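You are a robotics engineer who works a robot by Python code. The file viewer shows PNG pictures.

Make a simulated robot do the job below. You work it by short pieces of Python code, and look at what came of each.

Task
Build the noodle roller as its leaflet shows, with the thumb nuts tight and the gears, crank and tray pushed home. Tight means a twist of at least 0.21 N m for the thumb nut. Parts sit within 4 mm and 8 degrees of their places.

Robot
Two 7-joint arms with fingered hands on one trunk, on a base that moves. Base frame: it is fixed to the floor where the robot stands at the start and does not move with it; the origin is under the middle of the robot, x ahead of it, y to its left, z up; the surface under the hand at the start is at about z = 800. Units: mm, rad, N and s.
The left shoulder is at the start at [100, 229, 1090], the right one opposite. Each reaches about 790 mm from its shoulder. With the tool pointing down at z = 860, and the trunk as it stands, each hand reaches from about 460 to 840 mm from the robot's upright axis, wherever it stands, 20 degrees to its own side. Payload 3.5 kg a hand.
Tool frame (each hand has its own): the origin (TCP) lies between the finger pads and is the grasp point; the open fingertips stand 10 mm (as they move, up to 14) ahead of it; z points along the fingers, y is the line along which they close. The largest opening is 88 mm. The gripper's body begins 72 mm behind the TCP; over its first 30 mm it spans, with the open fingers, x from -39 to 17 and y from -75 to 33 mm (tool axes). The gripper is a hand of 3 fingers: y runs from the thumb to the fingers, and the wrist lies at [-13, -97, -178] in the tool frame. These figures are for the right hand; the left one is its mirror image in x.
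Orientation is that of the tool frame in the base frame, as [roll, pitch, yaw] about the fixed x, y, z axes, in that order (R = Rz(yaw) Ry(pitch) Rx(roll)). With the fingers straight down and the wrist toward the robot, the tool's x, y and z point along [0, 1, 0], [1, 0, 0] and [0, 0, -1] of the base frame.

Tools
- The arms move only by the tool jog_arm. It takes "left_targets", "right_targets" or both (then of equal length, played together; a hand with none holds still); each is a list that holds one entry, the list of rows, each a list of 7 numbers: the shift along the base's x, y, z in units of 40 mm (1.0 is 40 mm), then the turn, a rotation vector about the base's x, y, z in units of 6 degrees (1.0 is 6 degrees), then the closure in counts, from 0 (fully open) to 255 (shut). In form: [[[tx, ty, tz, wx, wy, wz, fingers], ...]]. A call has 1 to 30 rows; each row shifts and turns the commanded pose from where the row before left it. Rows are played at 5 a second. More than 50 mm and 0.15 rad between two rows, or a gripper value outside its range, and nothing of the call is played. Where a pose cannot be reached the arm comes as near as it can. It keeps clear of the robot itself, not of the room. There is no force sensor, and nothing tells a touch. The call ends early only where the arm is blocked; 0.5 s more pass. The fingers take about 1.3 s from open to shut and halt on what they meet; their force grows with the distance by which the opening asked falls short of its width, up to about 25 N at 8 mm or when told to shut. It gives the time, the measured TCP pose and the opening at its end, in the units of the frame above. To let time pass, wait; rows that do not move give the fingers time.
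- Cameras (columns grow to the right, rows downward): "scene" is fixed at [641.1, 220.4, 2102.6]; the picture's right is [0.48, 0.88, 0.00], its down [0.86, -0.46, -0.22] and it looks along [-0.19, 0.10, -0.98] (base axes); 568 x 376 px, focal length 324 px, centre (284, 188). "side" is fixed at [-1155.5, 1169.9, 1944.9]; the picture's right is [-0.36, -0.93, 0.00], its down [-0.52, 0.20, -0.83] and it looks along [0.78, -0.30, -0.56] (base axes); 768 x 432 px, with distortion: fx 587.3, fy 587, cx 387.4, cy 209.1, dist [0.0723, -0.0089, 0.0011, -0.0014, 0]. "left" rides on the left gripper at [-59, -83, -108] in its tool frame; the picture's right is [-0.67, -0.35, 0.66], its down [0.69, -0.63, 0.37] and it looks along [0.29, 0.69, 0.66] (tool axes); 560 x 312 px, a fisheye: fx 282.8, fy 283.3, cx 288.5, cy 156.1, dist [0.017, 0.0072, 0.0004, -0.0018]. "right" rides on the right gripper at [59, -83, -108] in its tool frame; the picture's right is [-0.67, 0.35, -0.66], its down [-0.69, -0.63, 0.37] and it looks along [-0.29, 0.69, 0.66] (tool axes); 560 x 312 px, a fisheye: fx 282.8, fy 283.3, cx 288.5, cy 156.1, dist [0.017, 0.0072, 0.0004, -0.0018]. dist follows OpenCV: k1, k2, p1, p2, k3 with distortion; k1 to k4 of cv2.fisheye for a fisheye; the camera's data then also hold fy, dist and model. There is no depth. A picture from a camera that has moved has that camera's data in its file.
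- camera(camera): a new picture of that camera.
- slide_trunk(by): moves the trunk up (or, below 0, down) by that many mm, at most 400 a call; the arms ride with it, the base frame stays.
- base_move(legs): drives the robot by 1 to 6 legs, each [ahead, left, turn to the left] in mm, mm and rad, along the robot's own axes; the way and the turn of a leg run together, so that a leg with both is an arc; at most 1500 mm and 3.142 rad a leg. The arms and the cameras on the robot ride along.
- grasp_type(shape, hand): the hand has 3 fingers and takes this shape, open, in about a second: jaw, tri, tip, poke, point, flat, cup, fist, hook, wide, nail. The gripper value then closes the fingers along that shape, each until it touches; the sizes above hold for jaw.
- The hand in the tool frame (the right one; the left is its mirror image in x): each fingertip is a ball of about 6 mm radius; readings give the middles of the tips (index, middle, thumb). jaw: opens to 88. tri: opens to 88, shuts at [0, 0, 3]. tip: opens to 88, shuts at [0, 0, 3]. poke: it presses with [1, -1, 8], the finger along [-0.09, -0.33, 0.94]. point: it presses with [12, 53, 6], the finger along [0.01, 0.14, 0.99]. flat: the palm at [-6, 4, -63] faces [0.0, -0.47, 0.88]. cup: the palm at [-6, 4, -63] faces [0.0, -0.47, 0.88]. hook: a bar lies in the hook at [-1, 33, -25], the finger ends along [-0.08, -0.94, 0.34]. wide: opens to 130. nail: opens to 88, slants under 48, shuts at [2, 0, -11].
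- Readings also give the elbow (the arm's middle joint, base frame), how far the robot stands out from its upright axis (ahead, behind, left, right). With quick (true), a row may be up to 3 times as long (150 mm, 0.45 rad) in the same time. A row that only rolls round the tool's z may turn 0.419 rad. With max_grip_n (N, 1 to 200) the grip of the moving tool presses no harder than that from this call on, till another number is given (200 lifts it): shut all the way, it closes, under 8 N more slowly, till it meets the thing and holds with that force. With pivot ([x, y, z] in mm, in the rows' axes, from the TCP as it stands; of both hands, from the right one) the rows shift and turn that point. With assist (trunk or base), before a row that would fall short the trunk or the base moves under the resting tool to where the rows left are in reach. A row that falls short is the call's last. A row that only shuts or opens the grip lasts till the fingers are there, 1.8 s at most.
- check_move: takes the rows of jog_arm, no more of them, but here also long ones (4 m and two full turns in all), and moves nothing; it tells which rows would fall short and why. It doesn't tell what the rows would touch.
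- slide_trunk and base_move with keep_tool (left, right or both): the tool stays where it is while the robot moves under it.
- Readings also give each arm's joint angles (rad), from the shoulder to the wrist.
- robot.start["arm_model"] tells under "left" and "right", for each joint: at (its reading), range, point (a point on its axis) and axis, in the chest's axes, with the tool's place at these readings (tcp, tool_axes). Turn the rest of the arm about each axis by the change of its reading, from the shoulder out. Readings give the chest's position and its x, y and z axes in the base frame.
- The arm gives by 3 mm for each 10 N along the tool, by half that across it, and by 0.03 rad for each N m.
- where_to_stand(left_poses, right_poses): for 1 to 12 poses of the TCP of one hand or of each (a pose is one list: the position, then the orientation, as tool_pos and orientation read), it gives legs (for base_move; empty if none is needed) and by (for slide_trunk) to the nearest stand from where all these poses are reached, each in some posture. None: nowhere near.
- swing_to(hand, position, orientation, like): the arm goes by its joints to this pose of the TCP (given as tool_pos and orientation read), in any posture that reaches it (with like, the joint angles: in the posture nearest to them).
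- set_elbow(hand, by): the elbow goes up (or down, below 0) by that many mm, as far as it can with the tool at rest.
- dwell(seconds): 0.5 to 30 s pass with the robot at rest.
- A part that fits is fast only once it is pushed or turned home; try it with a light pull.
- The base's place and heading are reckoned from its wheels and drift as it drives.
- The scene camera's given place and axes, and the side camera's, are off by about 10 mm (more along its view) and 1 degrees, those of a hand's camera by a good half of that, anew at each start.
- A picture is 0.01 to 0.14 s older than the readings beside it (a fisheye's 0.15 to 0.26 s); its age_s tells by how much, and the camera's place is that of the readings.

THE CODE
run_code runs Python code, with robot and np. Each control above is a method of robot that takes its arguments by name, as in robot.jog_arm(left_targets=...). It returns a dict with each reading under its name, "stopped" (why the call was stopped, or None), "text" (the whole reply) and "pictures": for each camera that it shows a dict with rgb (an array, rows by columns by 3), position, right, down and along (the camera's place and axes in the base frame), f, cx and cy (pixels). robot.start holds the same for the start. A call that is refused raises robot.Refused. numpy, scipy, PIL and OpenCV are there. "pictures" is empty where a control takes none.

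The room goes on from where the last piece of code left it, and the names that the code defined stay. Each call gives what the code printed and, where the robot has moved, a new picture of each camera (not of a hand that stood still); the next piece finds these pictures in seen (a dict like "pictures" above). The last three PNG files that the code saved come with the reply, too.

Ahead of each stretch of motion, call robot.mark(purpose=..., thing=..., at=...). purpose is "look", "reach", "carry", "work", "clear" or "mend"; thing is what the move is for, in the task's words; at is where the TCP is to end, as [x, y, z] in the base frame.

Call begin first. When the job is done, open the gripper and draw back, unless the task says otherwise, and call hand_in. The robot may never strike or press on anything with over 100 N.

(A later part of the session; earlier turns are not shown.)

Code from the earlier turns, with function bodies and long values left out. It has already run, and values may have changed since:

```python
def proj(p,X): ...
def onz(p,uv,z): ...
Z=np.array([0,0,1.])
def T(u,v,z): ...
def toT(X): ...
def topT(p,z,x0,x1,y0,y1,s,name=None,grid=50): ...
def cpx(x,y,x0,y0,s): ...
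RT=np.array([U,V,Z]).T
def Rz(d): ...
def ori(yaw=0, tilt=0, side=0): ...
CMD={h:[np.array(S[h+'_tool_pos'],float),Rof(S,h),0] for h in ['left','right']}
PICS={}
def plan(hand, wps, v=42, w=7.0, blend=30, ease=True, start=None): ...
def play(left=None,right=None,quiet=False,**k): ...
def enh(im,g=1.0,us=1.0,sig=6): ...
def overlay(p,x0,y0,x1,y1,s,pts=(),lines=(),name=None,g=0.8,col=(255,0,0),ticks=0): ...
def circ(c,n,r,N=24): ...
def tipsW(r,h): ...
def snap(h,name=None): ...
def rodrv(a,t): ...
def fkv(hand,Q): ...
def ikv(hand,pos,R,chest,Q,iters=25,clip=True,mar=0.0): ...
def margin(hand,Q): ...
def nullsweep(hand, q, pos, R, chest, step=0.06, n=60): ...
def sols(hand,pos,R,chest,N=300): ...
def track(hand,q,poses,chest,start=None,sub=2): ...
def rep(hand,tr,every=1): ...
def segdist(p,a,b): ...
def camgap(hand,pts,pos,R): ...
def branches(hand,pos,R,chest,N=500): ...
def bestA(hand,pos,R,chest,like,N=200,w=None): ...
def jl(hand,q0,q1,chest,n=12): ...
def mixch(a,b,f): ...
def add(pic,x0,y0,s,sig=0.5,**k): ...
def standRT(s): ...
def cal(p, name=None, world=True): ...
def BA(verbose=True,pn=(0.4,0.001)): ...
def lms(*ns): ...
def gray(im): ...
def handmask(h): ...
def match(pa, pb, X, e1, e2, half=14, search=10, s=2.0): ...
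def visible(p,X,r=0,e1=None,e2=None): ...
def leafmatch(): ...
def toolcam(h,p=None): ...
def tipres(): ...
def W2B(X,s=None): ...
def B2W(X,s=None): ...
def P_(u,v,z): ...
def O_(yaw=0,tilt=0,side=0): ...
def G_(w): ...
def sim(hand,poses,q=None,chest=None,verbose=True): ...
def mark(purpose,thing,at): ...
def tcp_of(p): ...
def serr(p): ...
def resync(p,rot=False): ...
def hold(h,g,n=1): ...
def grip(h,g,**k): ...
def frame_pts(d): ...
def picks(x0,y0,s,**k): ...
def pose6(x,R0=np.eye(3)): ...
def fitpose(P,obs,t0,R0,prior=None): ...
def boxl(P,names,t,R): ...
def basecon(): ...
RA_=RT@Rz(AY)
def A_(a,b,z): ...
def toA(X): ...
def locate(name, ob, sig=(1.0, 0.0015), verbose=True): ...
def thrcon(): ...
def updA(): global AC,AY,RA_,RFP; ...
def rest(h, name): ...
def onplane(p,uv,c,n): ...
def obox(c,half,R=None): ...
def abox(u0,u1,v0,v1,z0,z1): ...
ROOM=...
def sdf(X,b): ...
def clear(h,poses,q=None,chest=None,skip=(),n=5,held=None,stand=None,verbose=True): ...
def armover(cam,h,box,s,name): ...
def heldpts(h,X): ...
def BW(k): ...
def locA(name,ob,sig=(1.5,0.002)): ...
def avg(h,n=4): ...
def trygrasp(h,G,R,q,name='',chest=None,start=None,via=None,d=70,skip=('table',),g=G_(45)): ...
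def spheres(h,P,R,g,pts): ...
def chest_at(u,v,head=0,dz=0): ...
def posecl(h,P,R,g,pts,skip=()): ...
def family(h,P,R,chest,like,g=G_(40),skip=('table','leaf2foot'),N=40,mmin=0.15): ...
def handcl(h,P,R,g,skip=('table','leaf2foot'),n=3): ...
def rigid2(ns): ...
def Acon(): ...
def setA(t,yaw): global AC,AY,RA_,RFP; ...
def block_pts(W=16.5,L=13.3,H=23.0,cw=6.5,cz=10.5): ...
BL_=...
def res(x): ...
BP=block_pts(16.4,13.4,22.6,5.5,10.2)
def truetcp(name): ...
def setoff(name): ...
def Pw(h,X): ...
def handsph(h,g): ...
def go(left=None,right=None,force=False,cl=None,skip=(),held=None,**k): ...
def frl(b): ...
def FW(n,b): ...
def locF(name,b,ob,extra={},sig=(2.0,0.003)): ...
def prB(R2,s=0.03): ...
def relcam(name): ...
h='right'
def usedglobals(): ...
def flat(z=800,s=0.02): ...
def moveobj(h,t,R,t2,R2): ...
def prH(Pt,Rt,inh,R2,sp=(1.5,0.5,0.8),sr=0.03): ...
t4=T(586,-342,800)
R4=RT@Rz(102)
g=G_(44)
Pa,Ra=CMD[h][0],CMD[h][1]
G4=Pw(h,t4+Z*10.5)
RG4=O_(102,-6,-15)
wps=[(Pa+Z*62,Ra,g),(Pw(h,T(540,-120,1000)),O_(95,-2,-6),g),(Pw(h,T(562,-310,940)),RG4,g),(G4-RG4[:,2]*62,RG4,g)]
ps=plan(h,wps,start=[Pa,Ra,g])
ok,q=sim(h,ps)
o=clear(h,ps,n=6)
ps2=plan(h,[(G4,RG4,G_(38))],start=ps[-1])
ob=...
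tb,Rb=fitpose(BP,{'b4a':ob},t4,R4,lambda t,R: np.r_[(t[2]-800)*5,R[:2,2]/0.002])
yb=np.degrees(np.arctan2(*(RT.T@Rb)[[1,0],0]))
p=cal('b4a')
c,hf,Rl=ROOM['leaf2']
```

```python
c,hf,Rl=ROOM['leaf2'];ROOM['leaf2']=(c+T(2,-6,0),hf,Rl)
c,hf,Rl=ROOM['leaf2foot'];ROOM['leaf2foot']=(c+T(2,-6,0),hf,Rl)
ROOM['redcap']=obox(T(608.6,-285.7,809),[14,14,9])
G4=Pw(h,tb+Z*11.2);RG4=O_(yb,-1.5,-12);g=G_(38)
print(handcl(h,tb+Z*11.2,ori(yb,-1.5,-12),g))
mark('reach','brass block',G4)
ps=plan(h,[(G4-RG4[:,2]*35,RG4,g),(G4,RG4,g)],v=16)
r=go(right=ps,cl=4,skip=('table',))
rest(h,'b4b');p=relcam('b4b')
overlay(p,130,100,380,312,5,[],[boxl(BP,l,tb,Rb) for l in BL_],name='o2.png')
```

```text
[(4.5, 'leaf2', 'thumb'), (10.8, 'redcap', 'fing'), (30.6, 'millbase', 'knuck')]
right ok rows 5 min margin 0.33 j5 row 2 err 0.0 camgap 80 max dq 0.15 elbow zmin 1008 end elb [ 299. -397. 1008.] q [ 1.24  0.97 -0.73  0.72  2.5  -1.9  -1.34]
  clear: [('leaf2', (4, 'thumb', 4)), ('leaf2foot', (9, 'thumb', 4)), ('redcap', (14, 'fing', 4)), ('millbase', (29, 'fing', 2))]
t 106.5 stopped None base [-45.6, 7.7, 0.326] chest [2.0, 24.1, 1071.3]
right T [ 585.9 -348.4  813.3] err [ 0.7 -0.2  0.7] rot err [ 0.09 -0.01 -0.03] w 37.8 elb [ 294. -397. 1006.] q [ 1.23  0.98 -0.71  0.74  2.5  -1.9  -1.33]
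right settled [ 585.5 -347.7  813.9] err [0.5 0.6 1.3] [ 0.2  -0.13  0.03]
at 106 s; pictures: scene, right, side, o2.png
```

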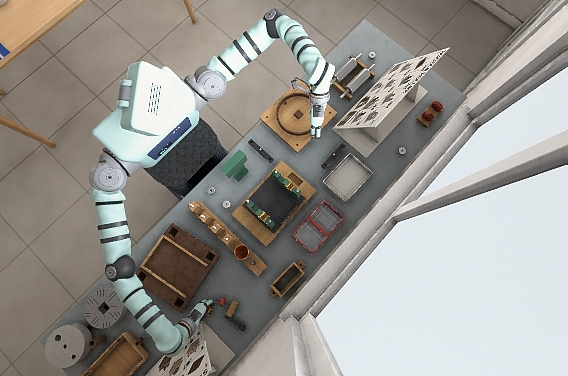

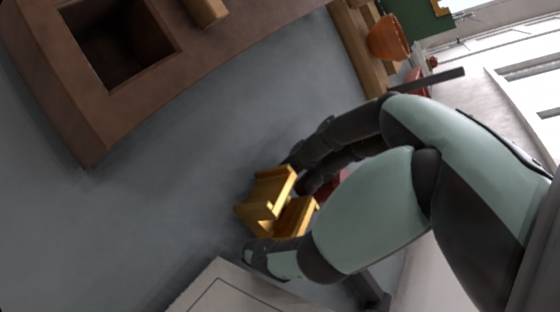

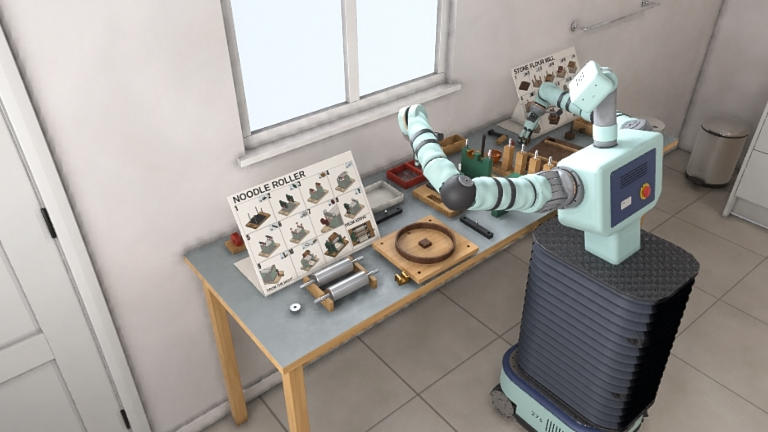

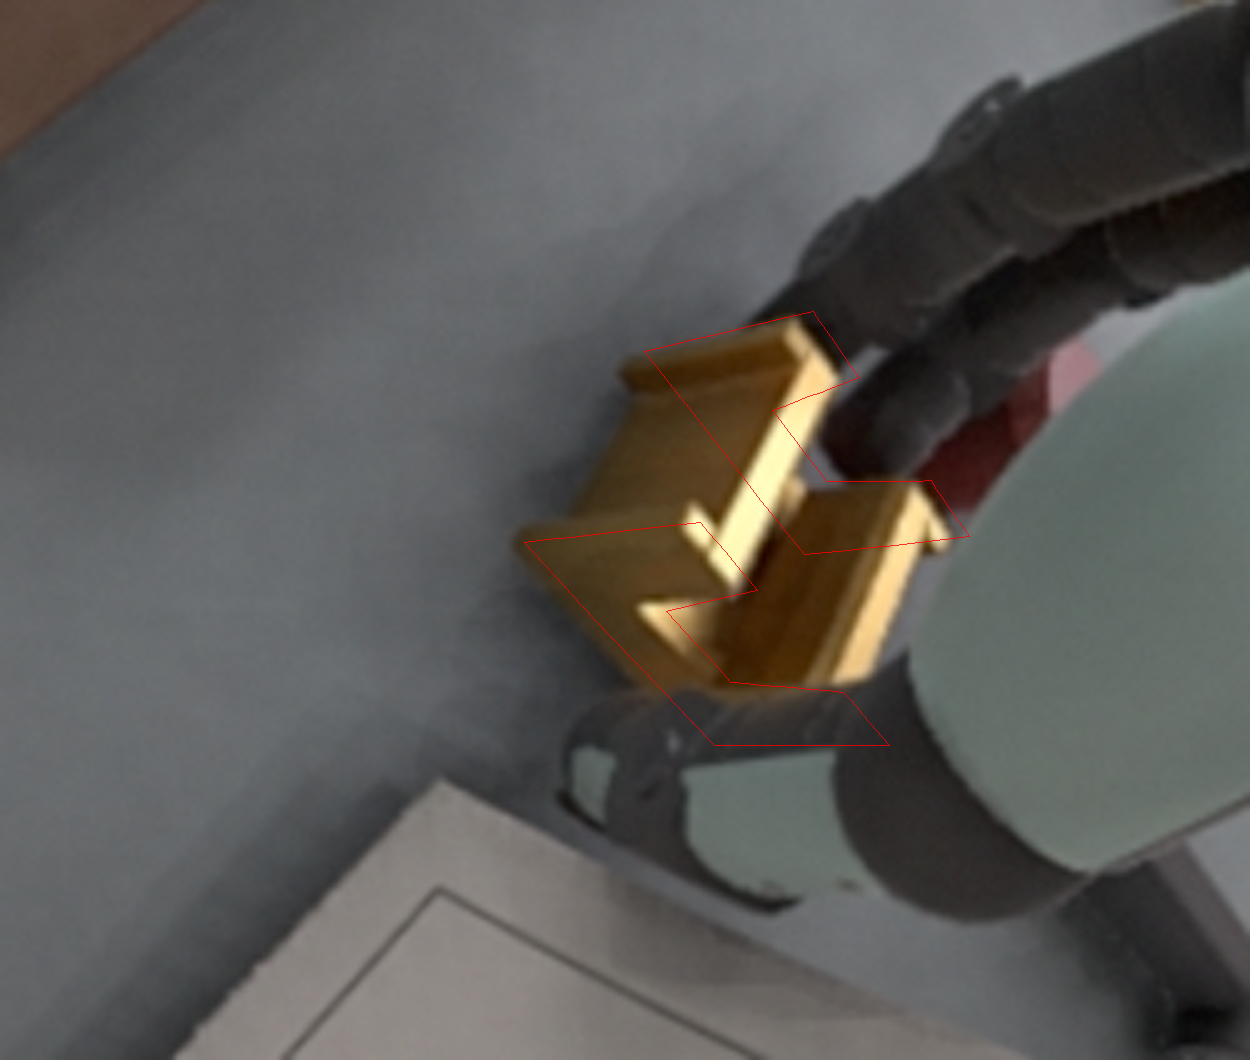

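```python
r=play(right=[(CMD[h][0]-Z*0.7,CMD[h][1],255)],max_grip_n=8)
print(r['right_fingertips'])
rest(h,'b4g');p=relcam('b4g')
overlay(p,200,130,340,260,8,[],[boxl(BP,l,tb,Rb) for l in BL_],name='o2.png')
```

```text
t 108.5 stopped None base [-45.6, 7.7, 0.326] chest [1.8, 24.0, 1071.3]
right T [ 586.2 -348.1  813.9] err [1. 0. 2.] rot err [-0.   -0.09 -0.05] w 22.5 elb [ 291. -399. 1008.] q [ 1.23  0.98 -0.71  0.74  2.49 -1.9  -1.32]
[[5.0, 16.3, 3.3], [-9.9, 16.9, 3.2], [-0.1, -19.0, 1.7]]
right settled [ 586.6 -349.1  812.8] err [ 1.5 -0.7  1. ] [ 0.01 -0.08 -0.07]
at 108 s; pictures: scene, right, side, o2.png
```

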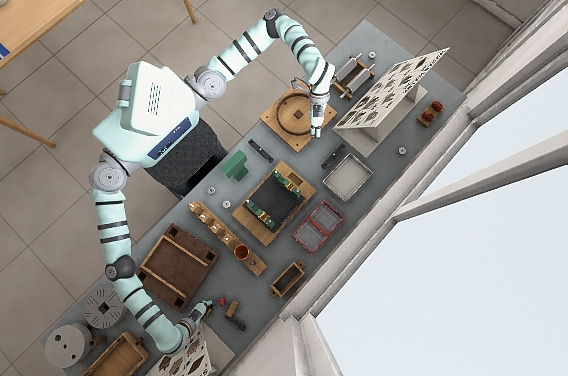

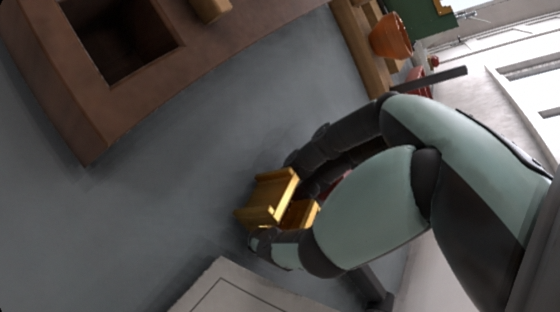

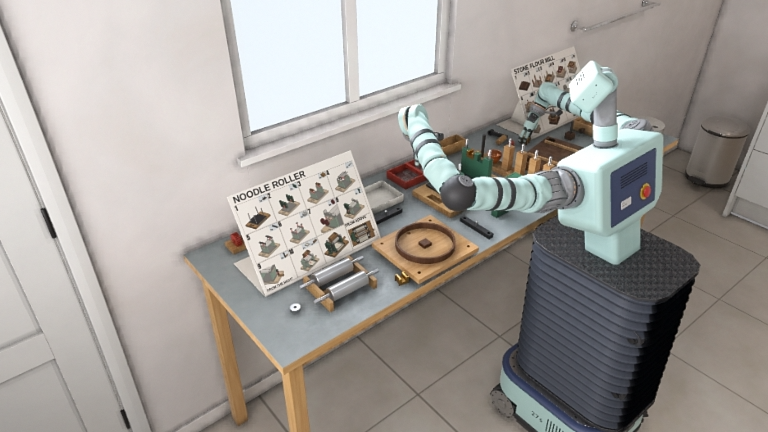

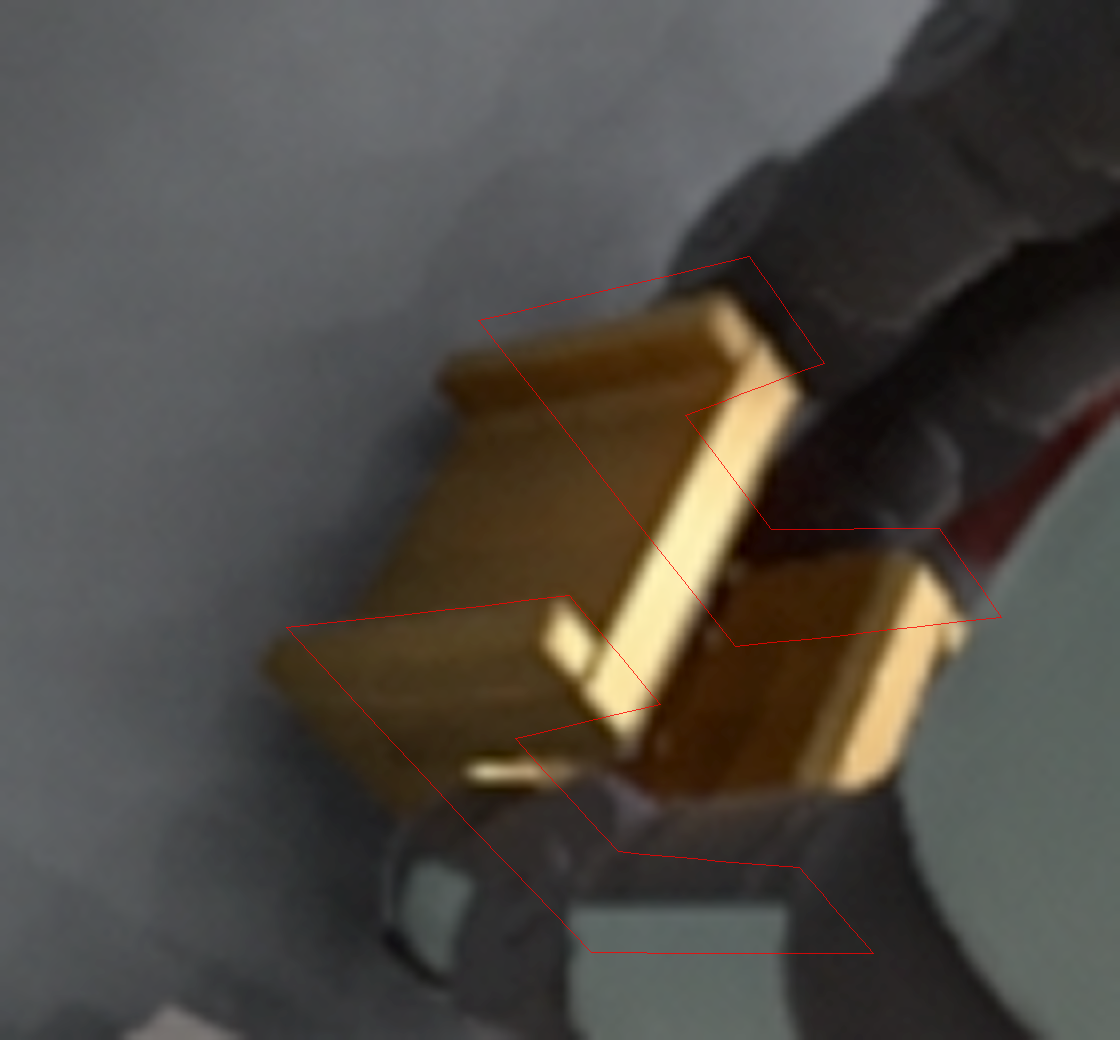

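```python
tb=tb-Rb[:,0]*1.5-Z*1.2
t2=A_(-22.3,-75.5,937.5);R2=RA_@Rz(90)
P,R=moveobj(h,tb,Rb,t2,R2)
held=heldpts(h,[Rb@x+tb for x in BP.values()])
Pa,Ra=CMD[h][0],CMD[h][1]
wps=[(Pa-Ra[:,2]*55,Ra,None),(Pw(h,T(555,-290,950)),Ra,None),(Pw(h,T(500,-100,1005)),R,None),(P+Z*45,R,None),(P,R,None)]
ps=plan(h,wps)
mark('carry','brass block',P-Z*29)
r=go(right=ps,held=held,cl=8,skip=('table','frameR','leaf2foot'))
tb,Rb=t2,R2
rest(h,'b4h');p=relcam('b4h')
bl=[boxl(BP,l,tb,Rb) for l in BL_]
overlay(p,130,60,370,312,5,[],frl(-74.5)+bl,name='o1.png')
```

```text
right ok rows 15 min margin 0.23 j5 row 3 err 0.0 camgap 69 max dq 0.15 elbow zmin 1015 end elb [ 356. -308. 1066.] q [ 1.61  0.74 -1.    1.77  1.91 -1.35  0.08]
  clear: [('rod-54-74', (14, 'fing', 14)), ('leaf2', (24, 'thumb', 0)), ('millbase', (31, 'fing', 0)), ('redcap', (32, 'held', 0))]
t 112.5 stopped None base [-45.6, 7.8, 0.326] chest [1.3, 25.4, 1070.9]
right T [470.1  49.7 951.1] err [ 0.2 -0.9  0.5] rot err [-0.02 -0.21  0.29] w 0.0 elb [ 351. -308. 1067.] q [ 1.61  0.75 -1.    1.78  1.91 -1.35  0.08]
right settled [470.6  49.7 949.7] err [ 0.8 -0.8 -0.9] [-0.01 -0.28  0.27]
at 113 s; pictures: scene, right, side, o1.png
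```

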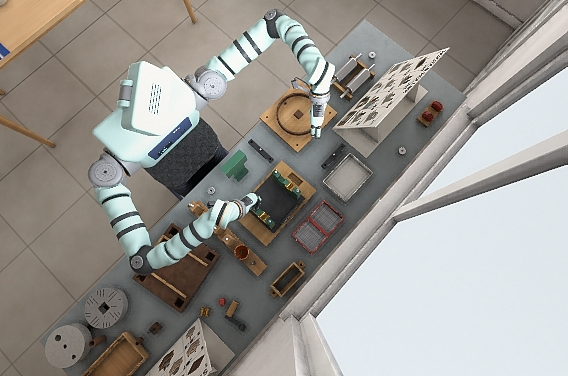

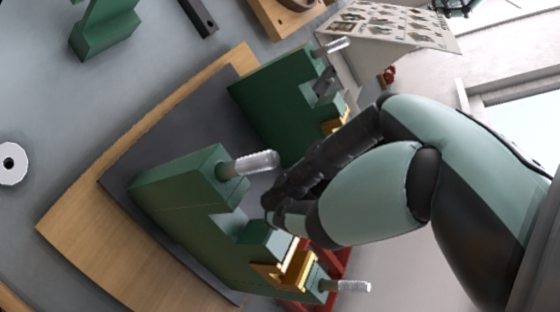

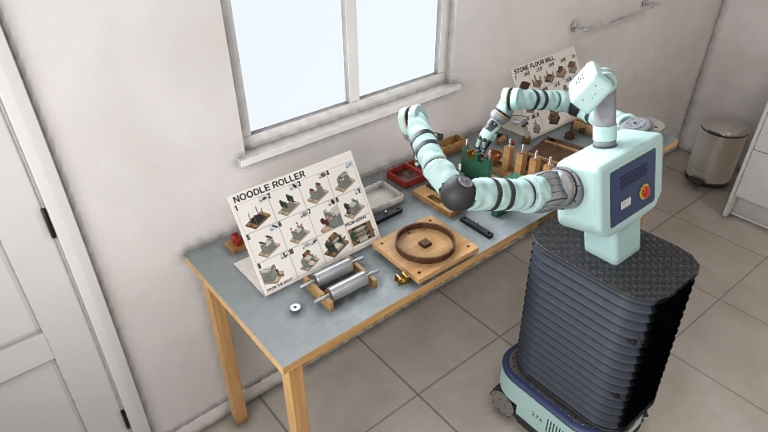

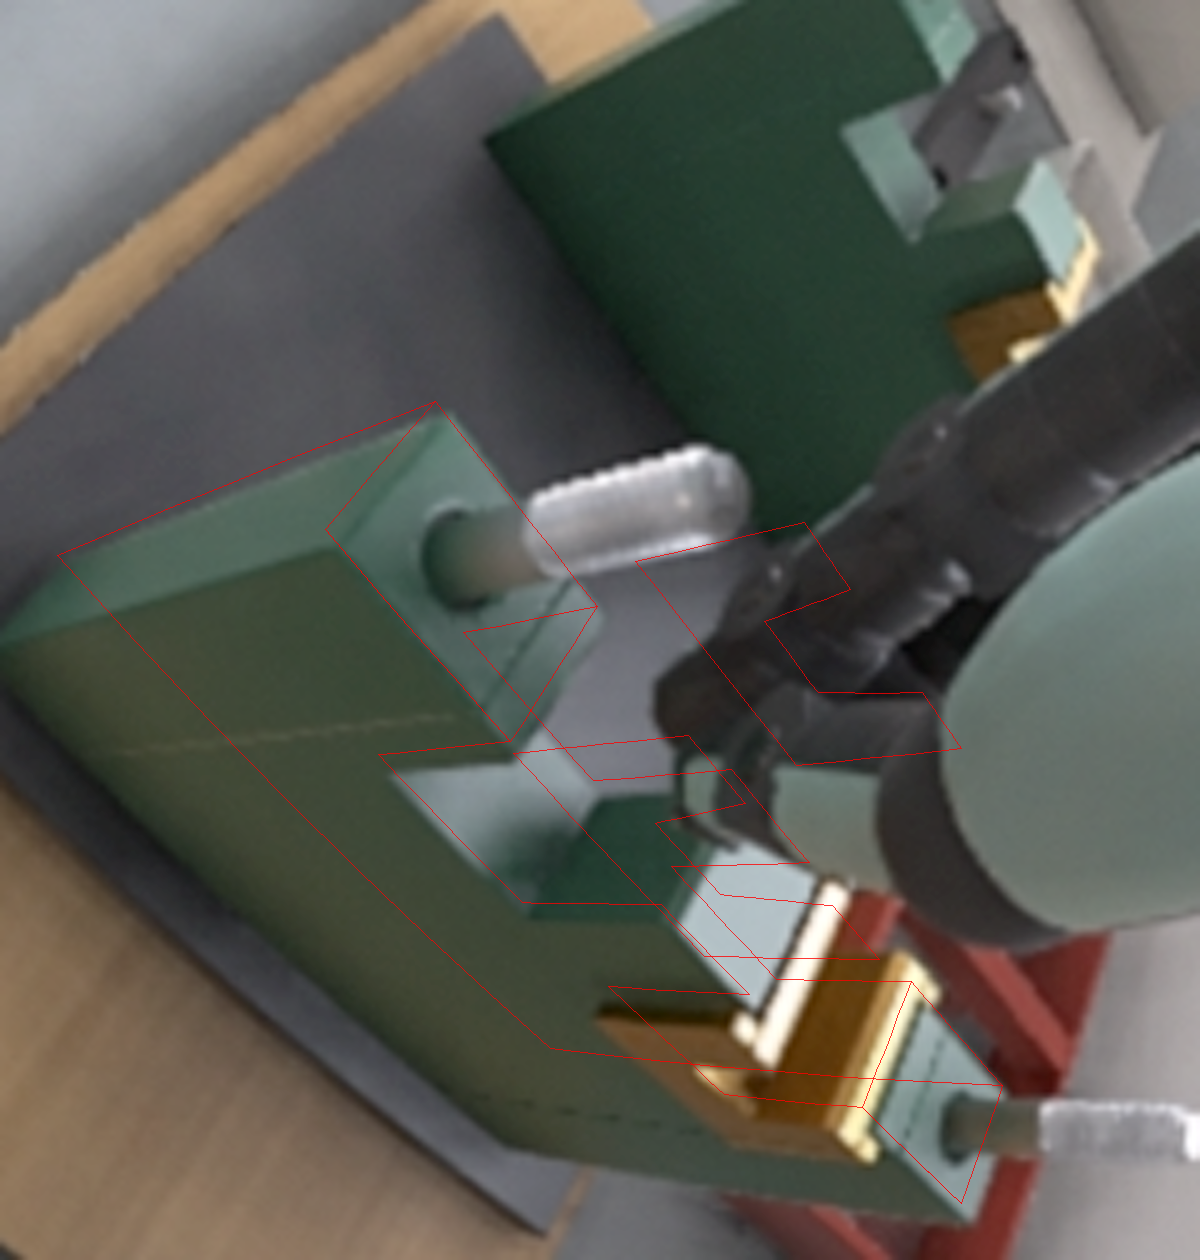

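```python
ps_=avg('scene',6);PICS['sc3']=ps_
p=cal(ps_)
a=topT(p,810,480,780,-480,-130,3.4,name='o1.png')
p2=cal('sc2');b=topT(p2,810,480,780,-480,-130,3.4,name='o2.png')
```

```text
at 113 s; pictures: o1.png, o2.png
```

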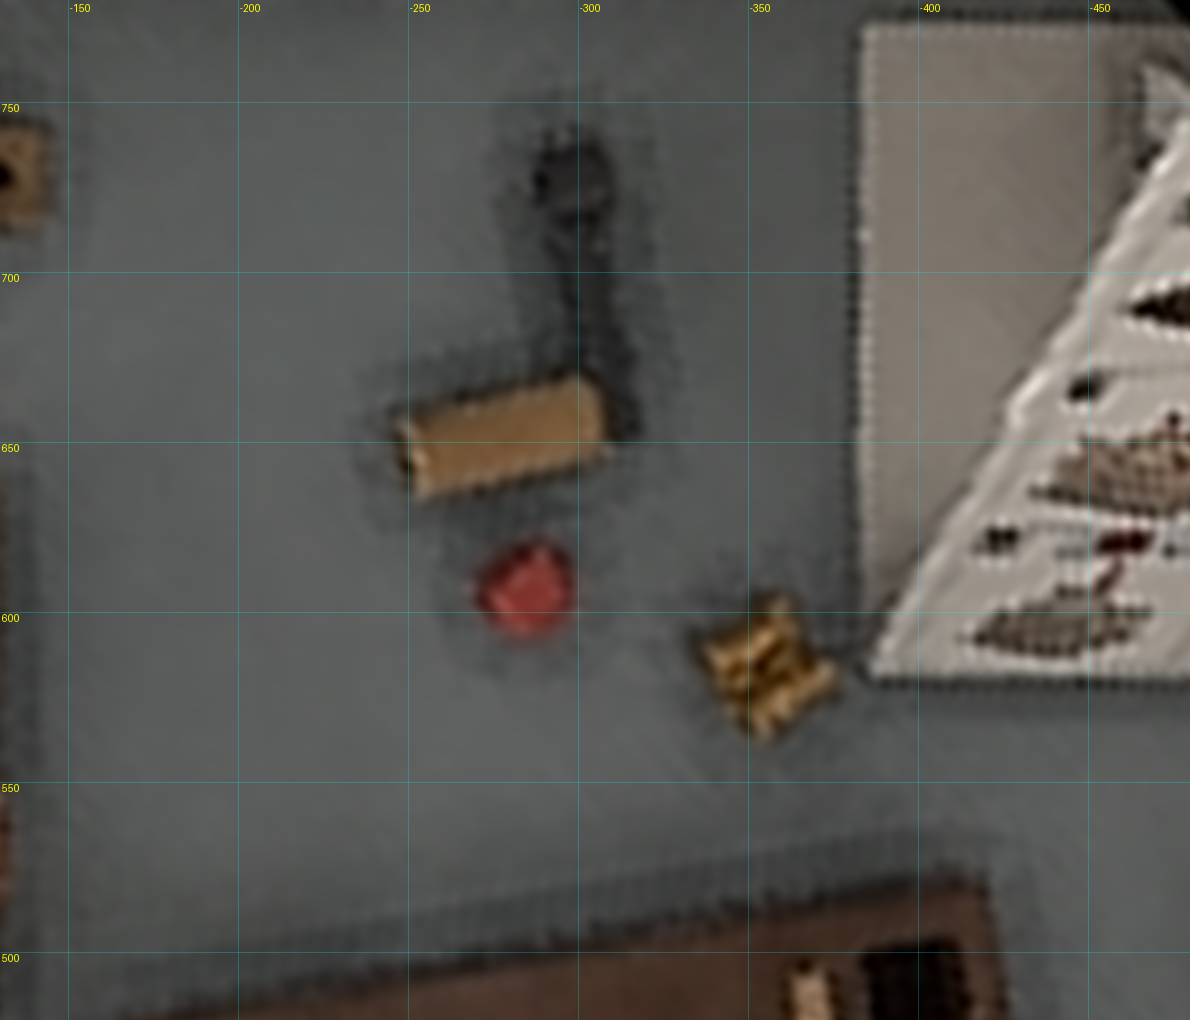

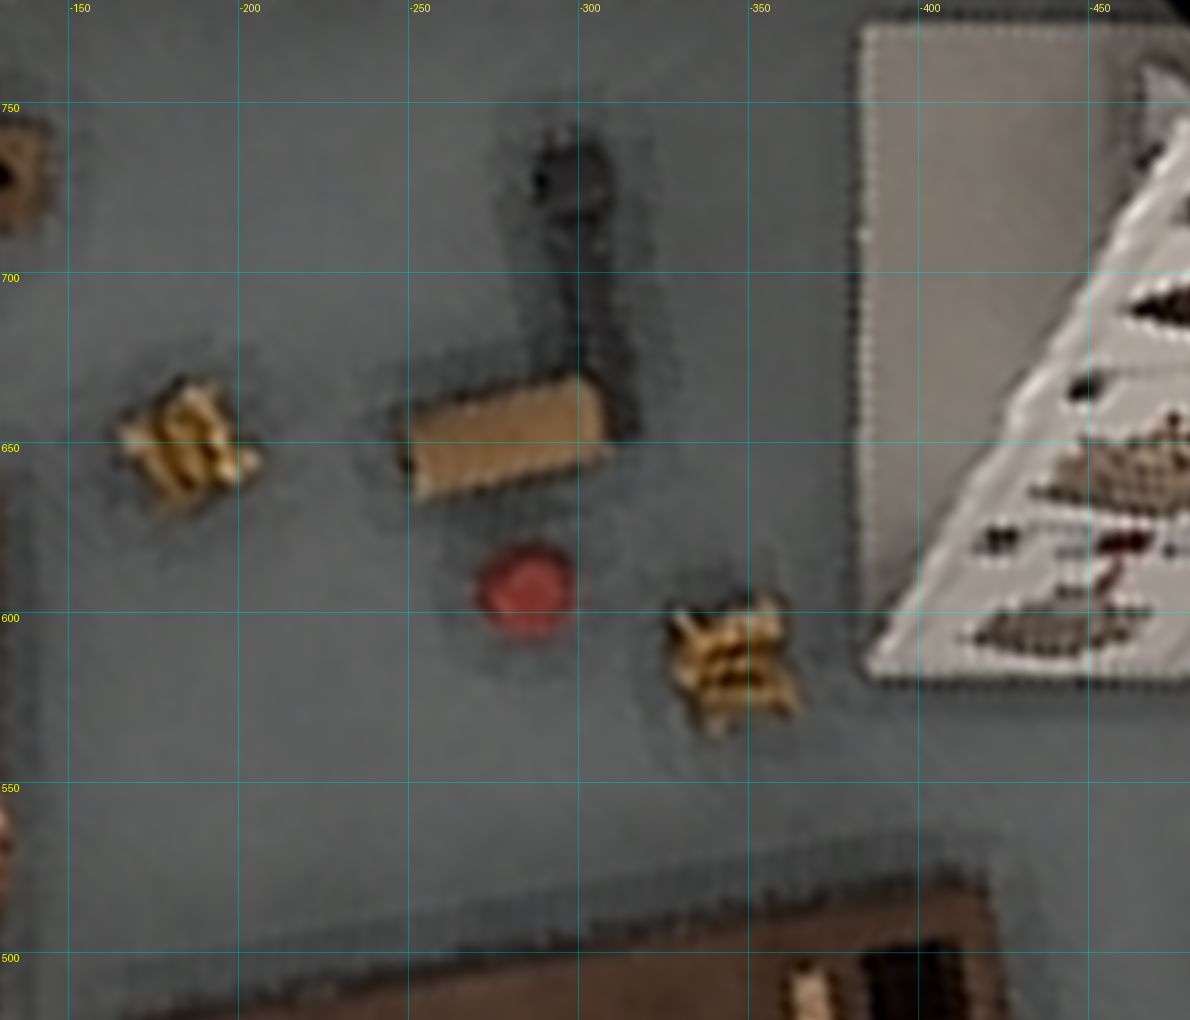

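```python
t4=T(585,-357,800)
Pa,Ra=CMD[h][0],CMD[h][1]
for yaw in (-53,-45):
  for tilt in (0,5,10):
    for side in (-10,0,10):
        Rg=O_(yaw,tilt,side);G4=Pw(h,t4+Z*9.5)
        wps=[(Pa+Z*55,Ra,G_(30)),(Pw(h,T(530,-120,1005)),O_(40,0,0),G_(40)),(Pw(h,T(570,-320,940)),O_(-35,tilt,side),G_(40)),(G4-Rg[:,2]*62,Rg,G_(40)),(G4,Rg,G_(38))]
        ps=plan(h,wps);print(yaw,tilt,side,end=' ');ok,q=sim(h,ps);print('    ',handcl(h,t4+Z*9.5,ori(yaw,tilt,side),G_(38)))
```

```text
-53 0 -10 right ok rows 25 min margin 0.64 j4 row 13 err 0.0 camgap 98 max dq 0.12 elbow zmin 1073 end elb [ 300. -406. 1073.] q [ 1.53  1.12 -1.47  1.42  1.52 -1.74  2.17]
     [(-8.2, 'leaf2', 'fing'), (33.0, 'redcap', 'thumb'), (35.0, 'millbase', 'thumb')]
-53 0 0 right ok rows 25 min margin 0.62 j4 row 13 err 0.0 camgap 98 max dq 0.12 elbow zmin 1070 end elb [ 278. -430. 1070.] q [ 1.45  1.22 -1.39  1.54  1.4  -1.59  2.22]
     [(-11.0, 'leaf2', 'fing'), (28.5, 'millbase', 'thumb'), (36.6, 'redcap', 'thumb')]
-53 0 10 right ok rows 25 min margin 0.61 j4 row 14 err 0.0 camgap 98 max dq 0.13 elbow zmin 1066 end elb [ 254. -450. 1066.] q [ 1.35  1.3  -1.31  1.64  1.26 -1.43  2.28]
     [(-10.8, 'leaf2', 'fing'), (21.5, 'millbase', 'thumb'), (38.2, 'redcap', 'thumb')]
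-53 5 -10 right ok rows 25 min margin 0.60 j4 row 13 err 0.0 camgap 98 max dq 0.13 elbow zmin 1068 end elb [ 299. -407. 1068.] q [ 1.5   1.12 -1.46  1.48  1.43 -1.79  2.25]
     [(-8.4, 'leaf2', 'fing'), (31.6, 'millbase', 'thumb'), (32.2, 'redcap', 'thumb')]
-53 5 0 right ok rows 25 min margin 0.58 j4 row 14 err 0.0 camgap 98 max dq 0.12 elbow zmin 1065 end elb [ 277. -430. 1065.] q [ 1.42  1.21 -1.38  1.59  1.31 -1.65  2.31]
     [(-10.1, 'leaf2', 'fing'), (24.4, 'millbase', 'thumb'), (35.5, 'redcap', 'thumb')]
-53 5 10 right ok rows 25 min margin 0.57 j4 row 15 err 0.0 camgap 98 max dq 0.14 elbow zmin 1059 end elb [ 255. -449. 1059.] q [ 1.32  1.28 -1.3   1.68  1.17 -1.5   2.38]
     [(-9.9, 'leaf2', 'fing'), (16.8, 'millbase', 'thumb'), (37.6, 'redcap', 'thumb')]
-53 10 -10 right ok rows 25 min margin 0.57 j4 row 14 err 0.0 camgap 98 max dq 0.13 elbow zmin 1062 end elb [ 298. -408. 1062.] q [ 1.48  1.12 -1.45  1.53  1.35 -1.84  2.32]
     [(-5.8, 'leaf2', 'fing'), (26.1, 'millbase', 'thumb'), (31.7, 'redcap', 'thumb')]
-53 10 0 right ok rows 25 min margin 0.54 j4 row 15 err 0.0 camgap 98 max dq 0.13 elbow zmin 1057 end elb [ 278. -429. 1057.] q [ 1.39  1.2  -1.37  1.63  1.23 -1.72  2.39]
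     [(-7.2, 'leaf2', 'fing'), (19.2, 'millbase', 'thumb'), (34.6, 'redcap', 'thumb')]
-53 10 10 right ok rows 25 min margin 0.52 j4 row 16 err 0.0 camgap 98 max dq 0.15 elbow zmin 1051 end elb [ 257. -447. 1051.] q [ 1.3   1.26 -1.29  1.72  1.09 -1.59  2.47]
     [(-8.6, 'leaf2', 'fing'), (11.9, 'millbase', 'thumb'), (37.0, 'redcap', 'thumb')]
-45 0 -10 right ok rows 24 min margin 0.63 j4 row 12 err 0.0 camgap 98 max dq 0.12 elbow zmin 1073 end elb [ 291. -417. 1073.] q [ 1.5   1.17 -1.44  1.48  1.44 -1.65  2.03]
     [(-4.3, 'leaf2', 'fing'), (30.8, 'millbase', 'thumb'), (36.7, 'redcap', 'thumb')]
-45 0 0 right ok rows 24 min margin 0.62 j4 row 13 err 0.0 camgap 98 max dq 0.12 elbow zmin 1070 end elb [ 268. -439. 1070.] q [ 1.41  1.26 -1.36  1.58  1.34 -1.48  2.06]
     [(-6.9, 'leaf2', 'fing'), (25.1, 'millbase', 'thumb'), (40.3, 'redcap', 'thumb')]
-45 0 10 right ok rows 24 min margin 0.61 j4 row 14 err 0.0 camgap 98 max dq 0.12 elbow zmin 1066 end elb [ 245. -457. 1066.] q [ 1.31  1.33 -1.28  1.66  1.22 -1.3   2.1 ]
     [(-8.7, 'leaf2', 'fing'), (19.2, 'millbase', 'thumb'), (41.5, 'redcap', 'thumb')]
-45 5 -10 right ok rows 24 min margin 0.60 j4 row 13 err 0.0 camgap 98 max dq 0.13 elbow zmin 1068 end elb [ 288. -419. 1068.] q [ 1.47  1.17 -1.44  1.55  1.34 -1.68  2.11]
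     [(-5.1, 'leaf2', 'fing'), (26.8, 'millbase', 'thumb'), (36.3, 'redcap', 'thumb')]
-45 5 0 right ok rows 24 min margin 0.58 j4 row 14 err 0.0 camgap 98 max dq 0.12 elbow zmin 1065 end elb [ 266. -440. 1065.] q [ 1.39  1.25 -1.35  1.63  1.23 -1.53  2.16]
     [(-9.4, 'leaf2', 'fing'), (21.0, 'millbase', 'thumb'), (39.6, 'redcap', 'thumb')]
-45 5 10 right ok rows 24 min margin 0.57 j4 row 15 err 0.0 camgap 98 max dq 0.12 elbow zmin 1061 end elb [ 244. -458. 1061.] q [ 1.29  1.33 -1.27  1.71  1.11 -1.36  2.21]
     [(-11.9, 'leaf2', 'fing'), (14.5, 'millbase', 'thumb'), (41.2, 'redcap', 'thumb')]
-45 10 -10 right ok rows 24 min margin 0.57 j4 row 14 err 0.0 camgap 98 max dq 0.13 elbow zmin 1062 end elb [ 286. -421. 1062.] q [ 1.44  1.17 -1.43  1.6   1.25 -1.73  2.19]
     [(-3.3, 'leaf2', 'fing'), (20.8, 'millbase', 'thumb'), (36.1, 'redcap', 'thumb')]
-45 10 0 right ok rows 24 min margin 0.54 j4 row 15 err 0.0 camgap 98 max dq 0.13 elbow zmin 1059 end elb [ 265. -441. 1059.] q [ 1.36  1.25 -1.35  1.68  1.13 -1.58  2.25]
     [(-7.4, 'leaf2', 'fing'), (15.2, 'millbase', 'thumb'), (39.0, 'redcap', 'thumb')]
-45 10 10 right ok rows 25 min margin 0.52 j4 row 16 err 0.0 camgap 98 max dq 0.13 elbow zmin 1054 end elb [ 244. -457. 1054.] q [ 1.26  1.31 -1.26  1.75  1.01 -1.43  2.31]
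     [(-8.5, 'leaf2', 'fing'), (9.2, 'millbase', 'thumb'), (40.9, 'redcap', 'thumb')]
at 113 s; pictures: none, as the robot has not moved
```

```python
g=G_(52)
Rg=O_(37,0,-3);G4=Pw(h,t4+Z*13)
wps=[(Pa+Z*50,Ra,G_(15)),(Pw(h,T(520,-120,1005)),O_(70,0,-6),G_(45)),(Pw(h,T(575,-325,940)),O_(40,0,-3),g),(G4-Rg[:,2]*58,Rg,g)]
ps=plan(h,wps);ok,q=sim(h,ps);o=clear(h,ps,n=6)
ps2=plan(h,[(G4,Rg,G_(46))],start=ps[-1]);sim(h,ps2,q);clear(h,ps2,q,n=6)
if ok and o[0][1][0]>8:
    mark('mend','brass block',G4)
    r=go(right=ps)
    rest(h,'b4c');p=relcam('b4c');R4=RT@Rz(127)
    c=proj(p,[t4+Z*11])[0].astype(int);print(c-50)
    overlay(p,c[0]-50,c[1]-50,c[0]+50,c[1]+50,11,[],[boxl(BP,l,t4,R4) for l in BL_],name='o2.png')
```

```text
right ok rows 14 min margin 0.69 j5 row 5 err 0.0 camgap 97 max dq 0.10 elbow zmin 1057 end elb [ 223. -471. 1057.] q [ 1.14  1.37 -0.85  1.4   2.04 -1.1  -0.15]
  clear: [('rod-54-74', (16, 'fing', 0)), ('millbase', (29, 'thumb', 13)), ('frameR', (31, 'fing', 0)), ('leaf2', (37, 'fing', 13)), ('postpins', (50, 'thumb', 4)), ('crank', (52, 'fing', 13))]
right ok rows 2 min margin 0.85 j5 row 0 err 0.0 camgap 100 max dq 0.06 elbow zmin 1029 end elb [ 226. -466. 1029.] q [ 1.05  1.3  -0.86  1.35  1.99 -0.99 -0.24]
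  clear: [('table', (5, 'fing', 1)), ('leaf2', (16, 'thumb', 1)), ('leaf2foot', (17, 'thumb', 1)), ('millbase', (18, 'thumb', 1)), ('crank', (24, 'fing', 1)), ('redcap', (27, 'fing', 1))]
right ok rows 14 min margin 0.69 j5 row 5 err 0.0 camgap 97 max dq 0.10 elbow zmin 1057 end elb [ 223. -471. 1057.] q [ 1.14  1.37 -0.85  1.4   2.04 -1.1  -0.15]
  clear: [('rod-54-74', (16, 'fing', 0)), ('millbase', (29, 'thumb', 13)), ('frameR', (31, 'fing', 0)), ('leaf2', (37, 'fing', 13))]
t 116.3 stopped None base [-45.6, 7.7, 0.326] chest [1.4, 24.3, 1068.0]
right T [ 582.8 -355.   872.6] err [1.5 1.3 0.3] rot err [-0.01 -0.05  0.26] w 53.2 elb [ 224. -472. 1058.] q [ 1.16  1.38 -0.86  1.42  2.05 -1.1  -0.14]
right settled [ 582.6 -355.   872.7] err [1.6 1.5 0.3] [-0.03  0.04  0.33]
[173 178]
at 116 s; pictures: scene, right, side, o2.png
```

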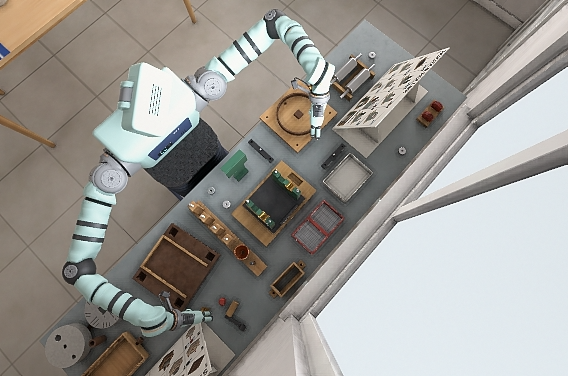

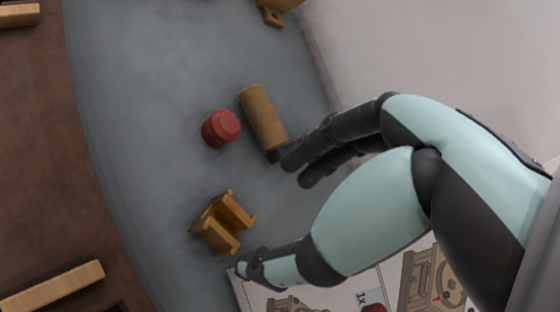

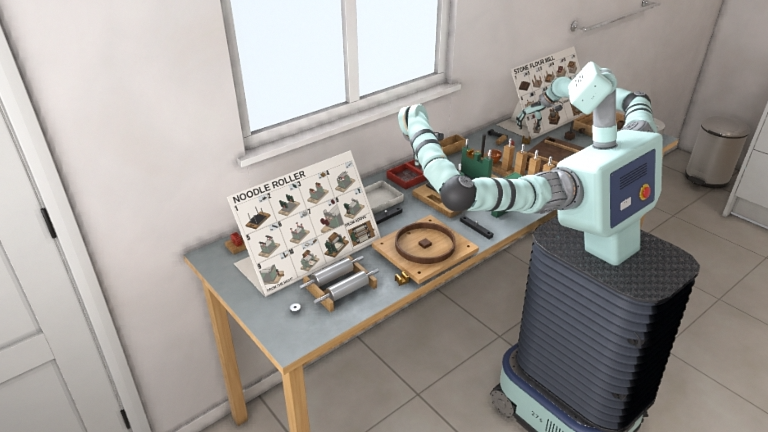

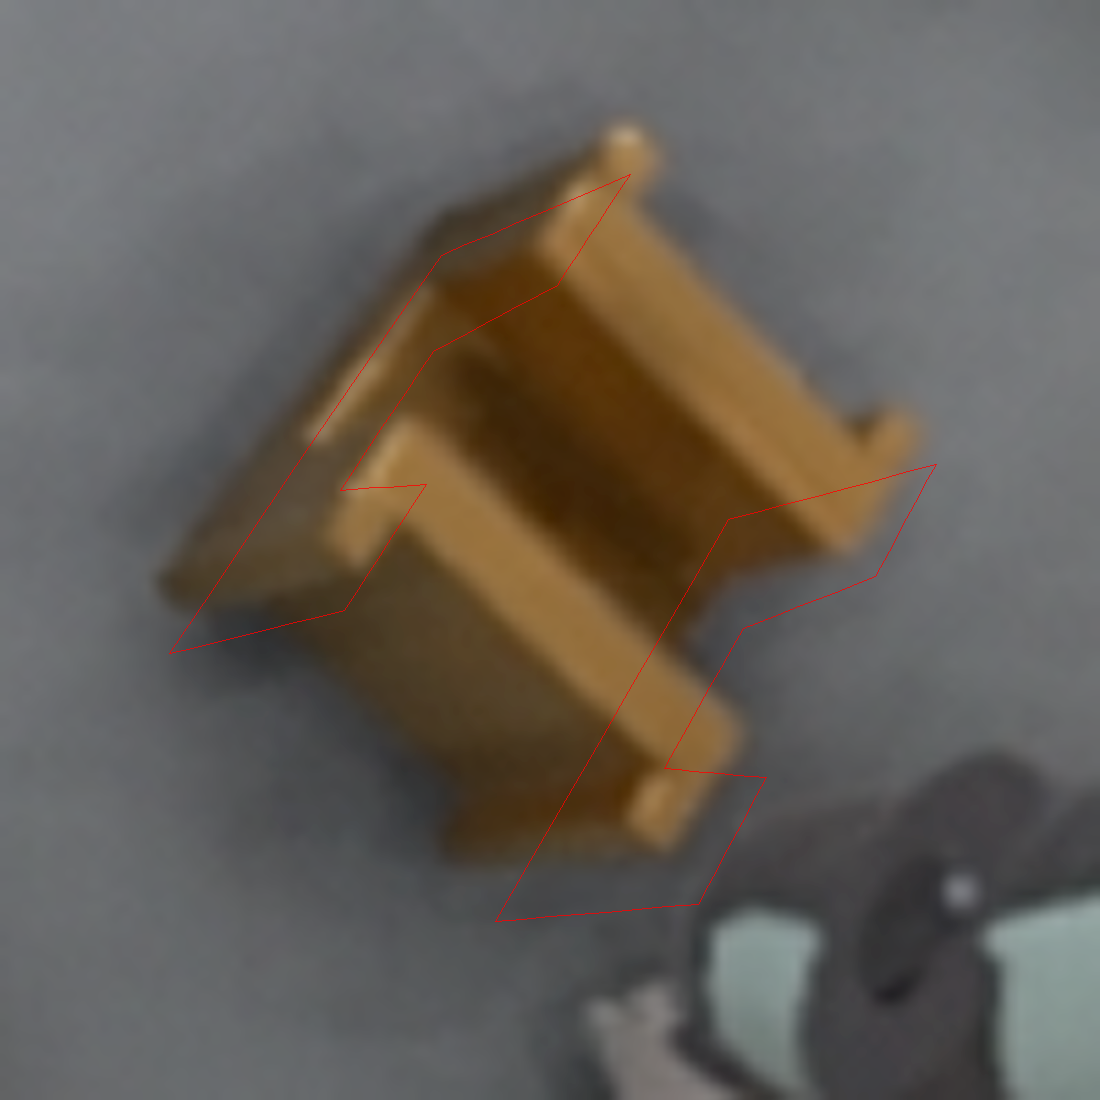

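```python
ob=picks(173,178,11,tBR=(620,122),bBR=(440,215),ctBR=(540,250),tBL=(325,550),bBL=(155,582),ctBL=(398,415),tFR=(925,432),ctFR=(850,555),tFL=(668,852),bFL=(445,865),ctFL=(748,735))
tb,Rb=fitpose(BP,{'b4c':ob},t4,R4,lambda t,R: np.r_[(t[2]-800)*5,R[:2,2]/0.002])
yb=np.degrees(np.arctan2(*(RT.T@Rb)[[1,0],0]));print(yb)
Rg=O_(yb-90,0,0);G4=Pw(h,tb+Z*13+ori(yb-90)[:,0]*1.0)
mark('mend','brass block',G4)
r=go(right=plan(h,[(G4+Z*28,Rg,G_(46)),(G4,Rg,G_(46))],v=22),cl=8,skip=('table',))
r=grip(h,255,max_grip_n=8)
rest(h,'b4d');p=relcam('b4d')
overlay(p,200,130,340,260,8,[],[boxl(BP,l,tb,Rb) for l in BL_],name='o2.png')
```

```text
rms 0.75 max 1.72 t [ 584.7 -354.   800. ] sd [0.2 0.1 0.1] [0.06 0.06 0.41]
[[-0.567 -0.824 -0.   ]
 [ 0.824 -0.567 -0.   ]
 [ 0.    -0.     1.   ]]
124.55901626541652
right ok rows 4 min margin 0.81 j5 row 0 err 0.1 camgap 100 max dq 0.04 elbow zmin 1029 end elb [ 228. -466. 1029.] q [ 1.07  1.3  -0.88  1.34  2.02 -1.   -0.19]
  clear: [('millbase', (18, 'thumb', 3)), ('leaf2', (20, 'thumb', 3)), ('leaf2foot', (21, 'thumb', 3)), ('crank', (23, 'fing', 3))]
t 117.6 stopped None base [-45.6, 7.7, 0.326] chest [1.4, 24.4, 1068.0]
right T [ 583.1 -354.   813.6] err [ 0.8  0.8 -0.8] rot err [-0.16 -0.07  0.06] w 45.3 elb [ 226. -465. 1031.] q [ 1.07  1.31 -0.87  1.36  2.01 -1.   -0.18]
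t 119.3 stopped None base [-45.6, 7.7, 0.326] chest [1.6, 24.3, 1068.0]
right T [ 583.2 -354.1  813.5] err [ 0.9  0.8 -0.9] rot err [-0.26 -0.13  0.06] w 22.4 elb [ 226. -465. 1031.] q [ 1.07  1.31 -0.87  1.36  2.01 -1.   -0.18]
[[5.8, 15.0, 2.9], [-9.1, 16.3, 3.1], [-0.2, -18.1, 1.1]]
right settled [ 583.4 -354.4  814.2] err [ 1.4  0.6 -0.2] [-0.23 -0.17  0.23]
at 119 s; pictures: scene, right, side, o2.png
```

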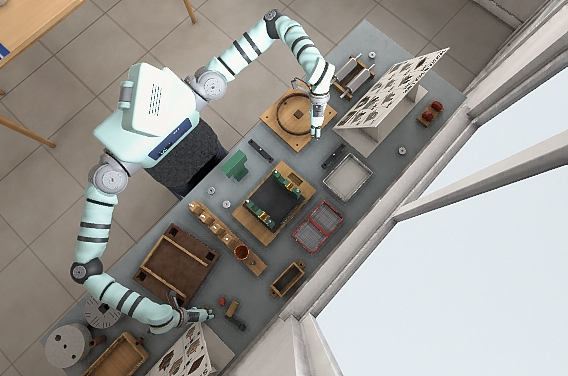

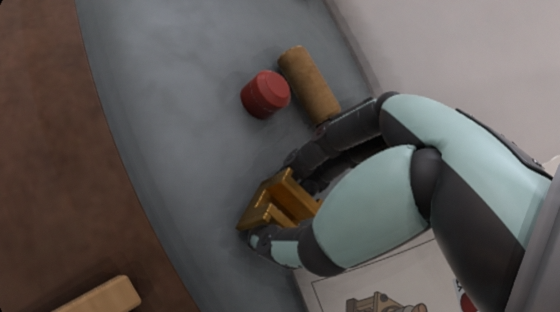

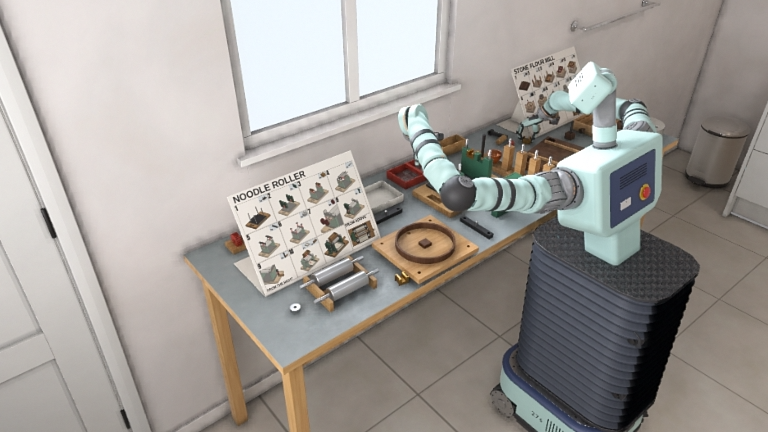

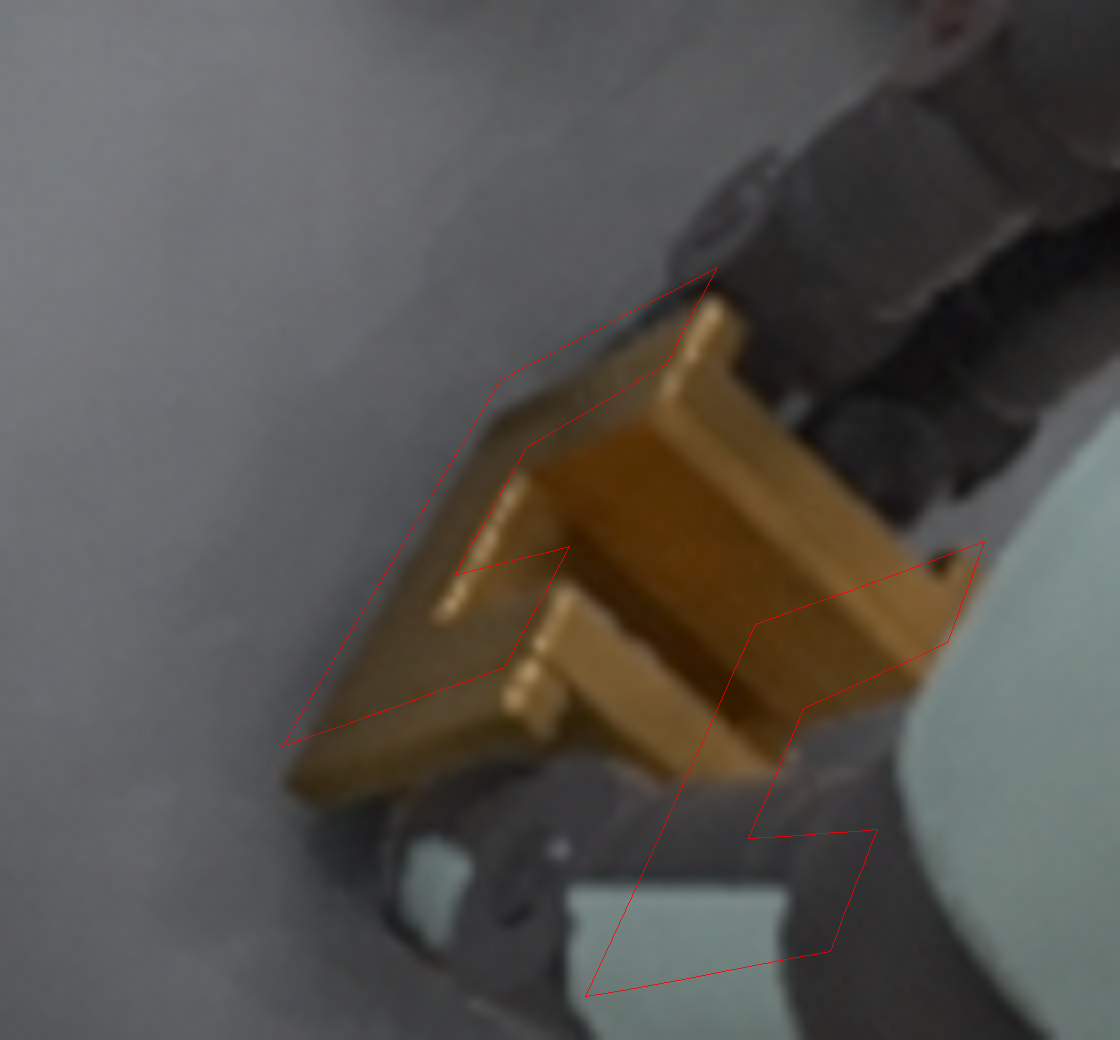

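```python
tb=tb+Rb[:,1]*1.8
t2=T(590,-205,800.3);R2=RT@Rz(85)
P,R=moveobj(h,tb,Rb,t2,R2)
held=heldpts(h,[Rb@x+tb for x in BP.values()])
Pa,Ra=CMD[h][0],CMD[h][1]
ps=plan(h,[(Pa+Z*14,Ra,None)],v=8,ease=False)
ps+=plan(h,[(Pa+Z*42+T(-8,12,0),Ra,None),(P+Z*38,R,None),(P+Z*6,R,None)],start=ps[-1],v=30)
ps+=plan(h,[(P,R,None)],start=ps[-1],v=6)
mark('mend','brass block',P)
r=go(right=ps,held=held,cl=8,skip=('table',))
tb,Rb=t2,R2
rest(h,'b4e');p=relcam('b4e')
overlay(p,200,130,340,260,8,[],[boxl(BP,l,tb,Rb) for l in BL_],name='o2.png')
```

```text
right ok rows 12 min margin 0.79 j4 row 8 err 0.0 camgap 100 max dq 0.30 elbow zmin 1028 end elb [ 291. -413. 1028.] q [ 1.32  1.08 -1.14  1.7   1.23 -1.34  1.52]
  clear: [('leaf2foot', (12, 'held', 0)), ('posts', (13, 'cam', 11)), ('leaf2', (13, 'held', 0)), ('redcap', (22, 'held', 6))]
t 122.2 stopped None base [-45.6, 7.7, 0.326] chest [1.1, 24.0, 1072.3]
right T [ 591.2 -206.7  815. ] err [ 1.3 -0.8  0.3] rot err [0.01 0.09 0.03] w 20.1 elb [ 289. -415. 1031.] q [ 1.32  1.08 -1.13  1.7   1.22 -1.34  1.52]
right settled [ 590.1 -206.6  814.3] err [ 0.3 -0.6 -0.4] [-0.    0.19  0.08]
at 122 s; pictures: scene, right, side, o2.png
```

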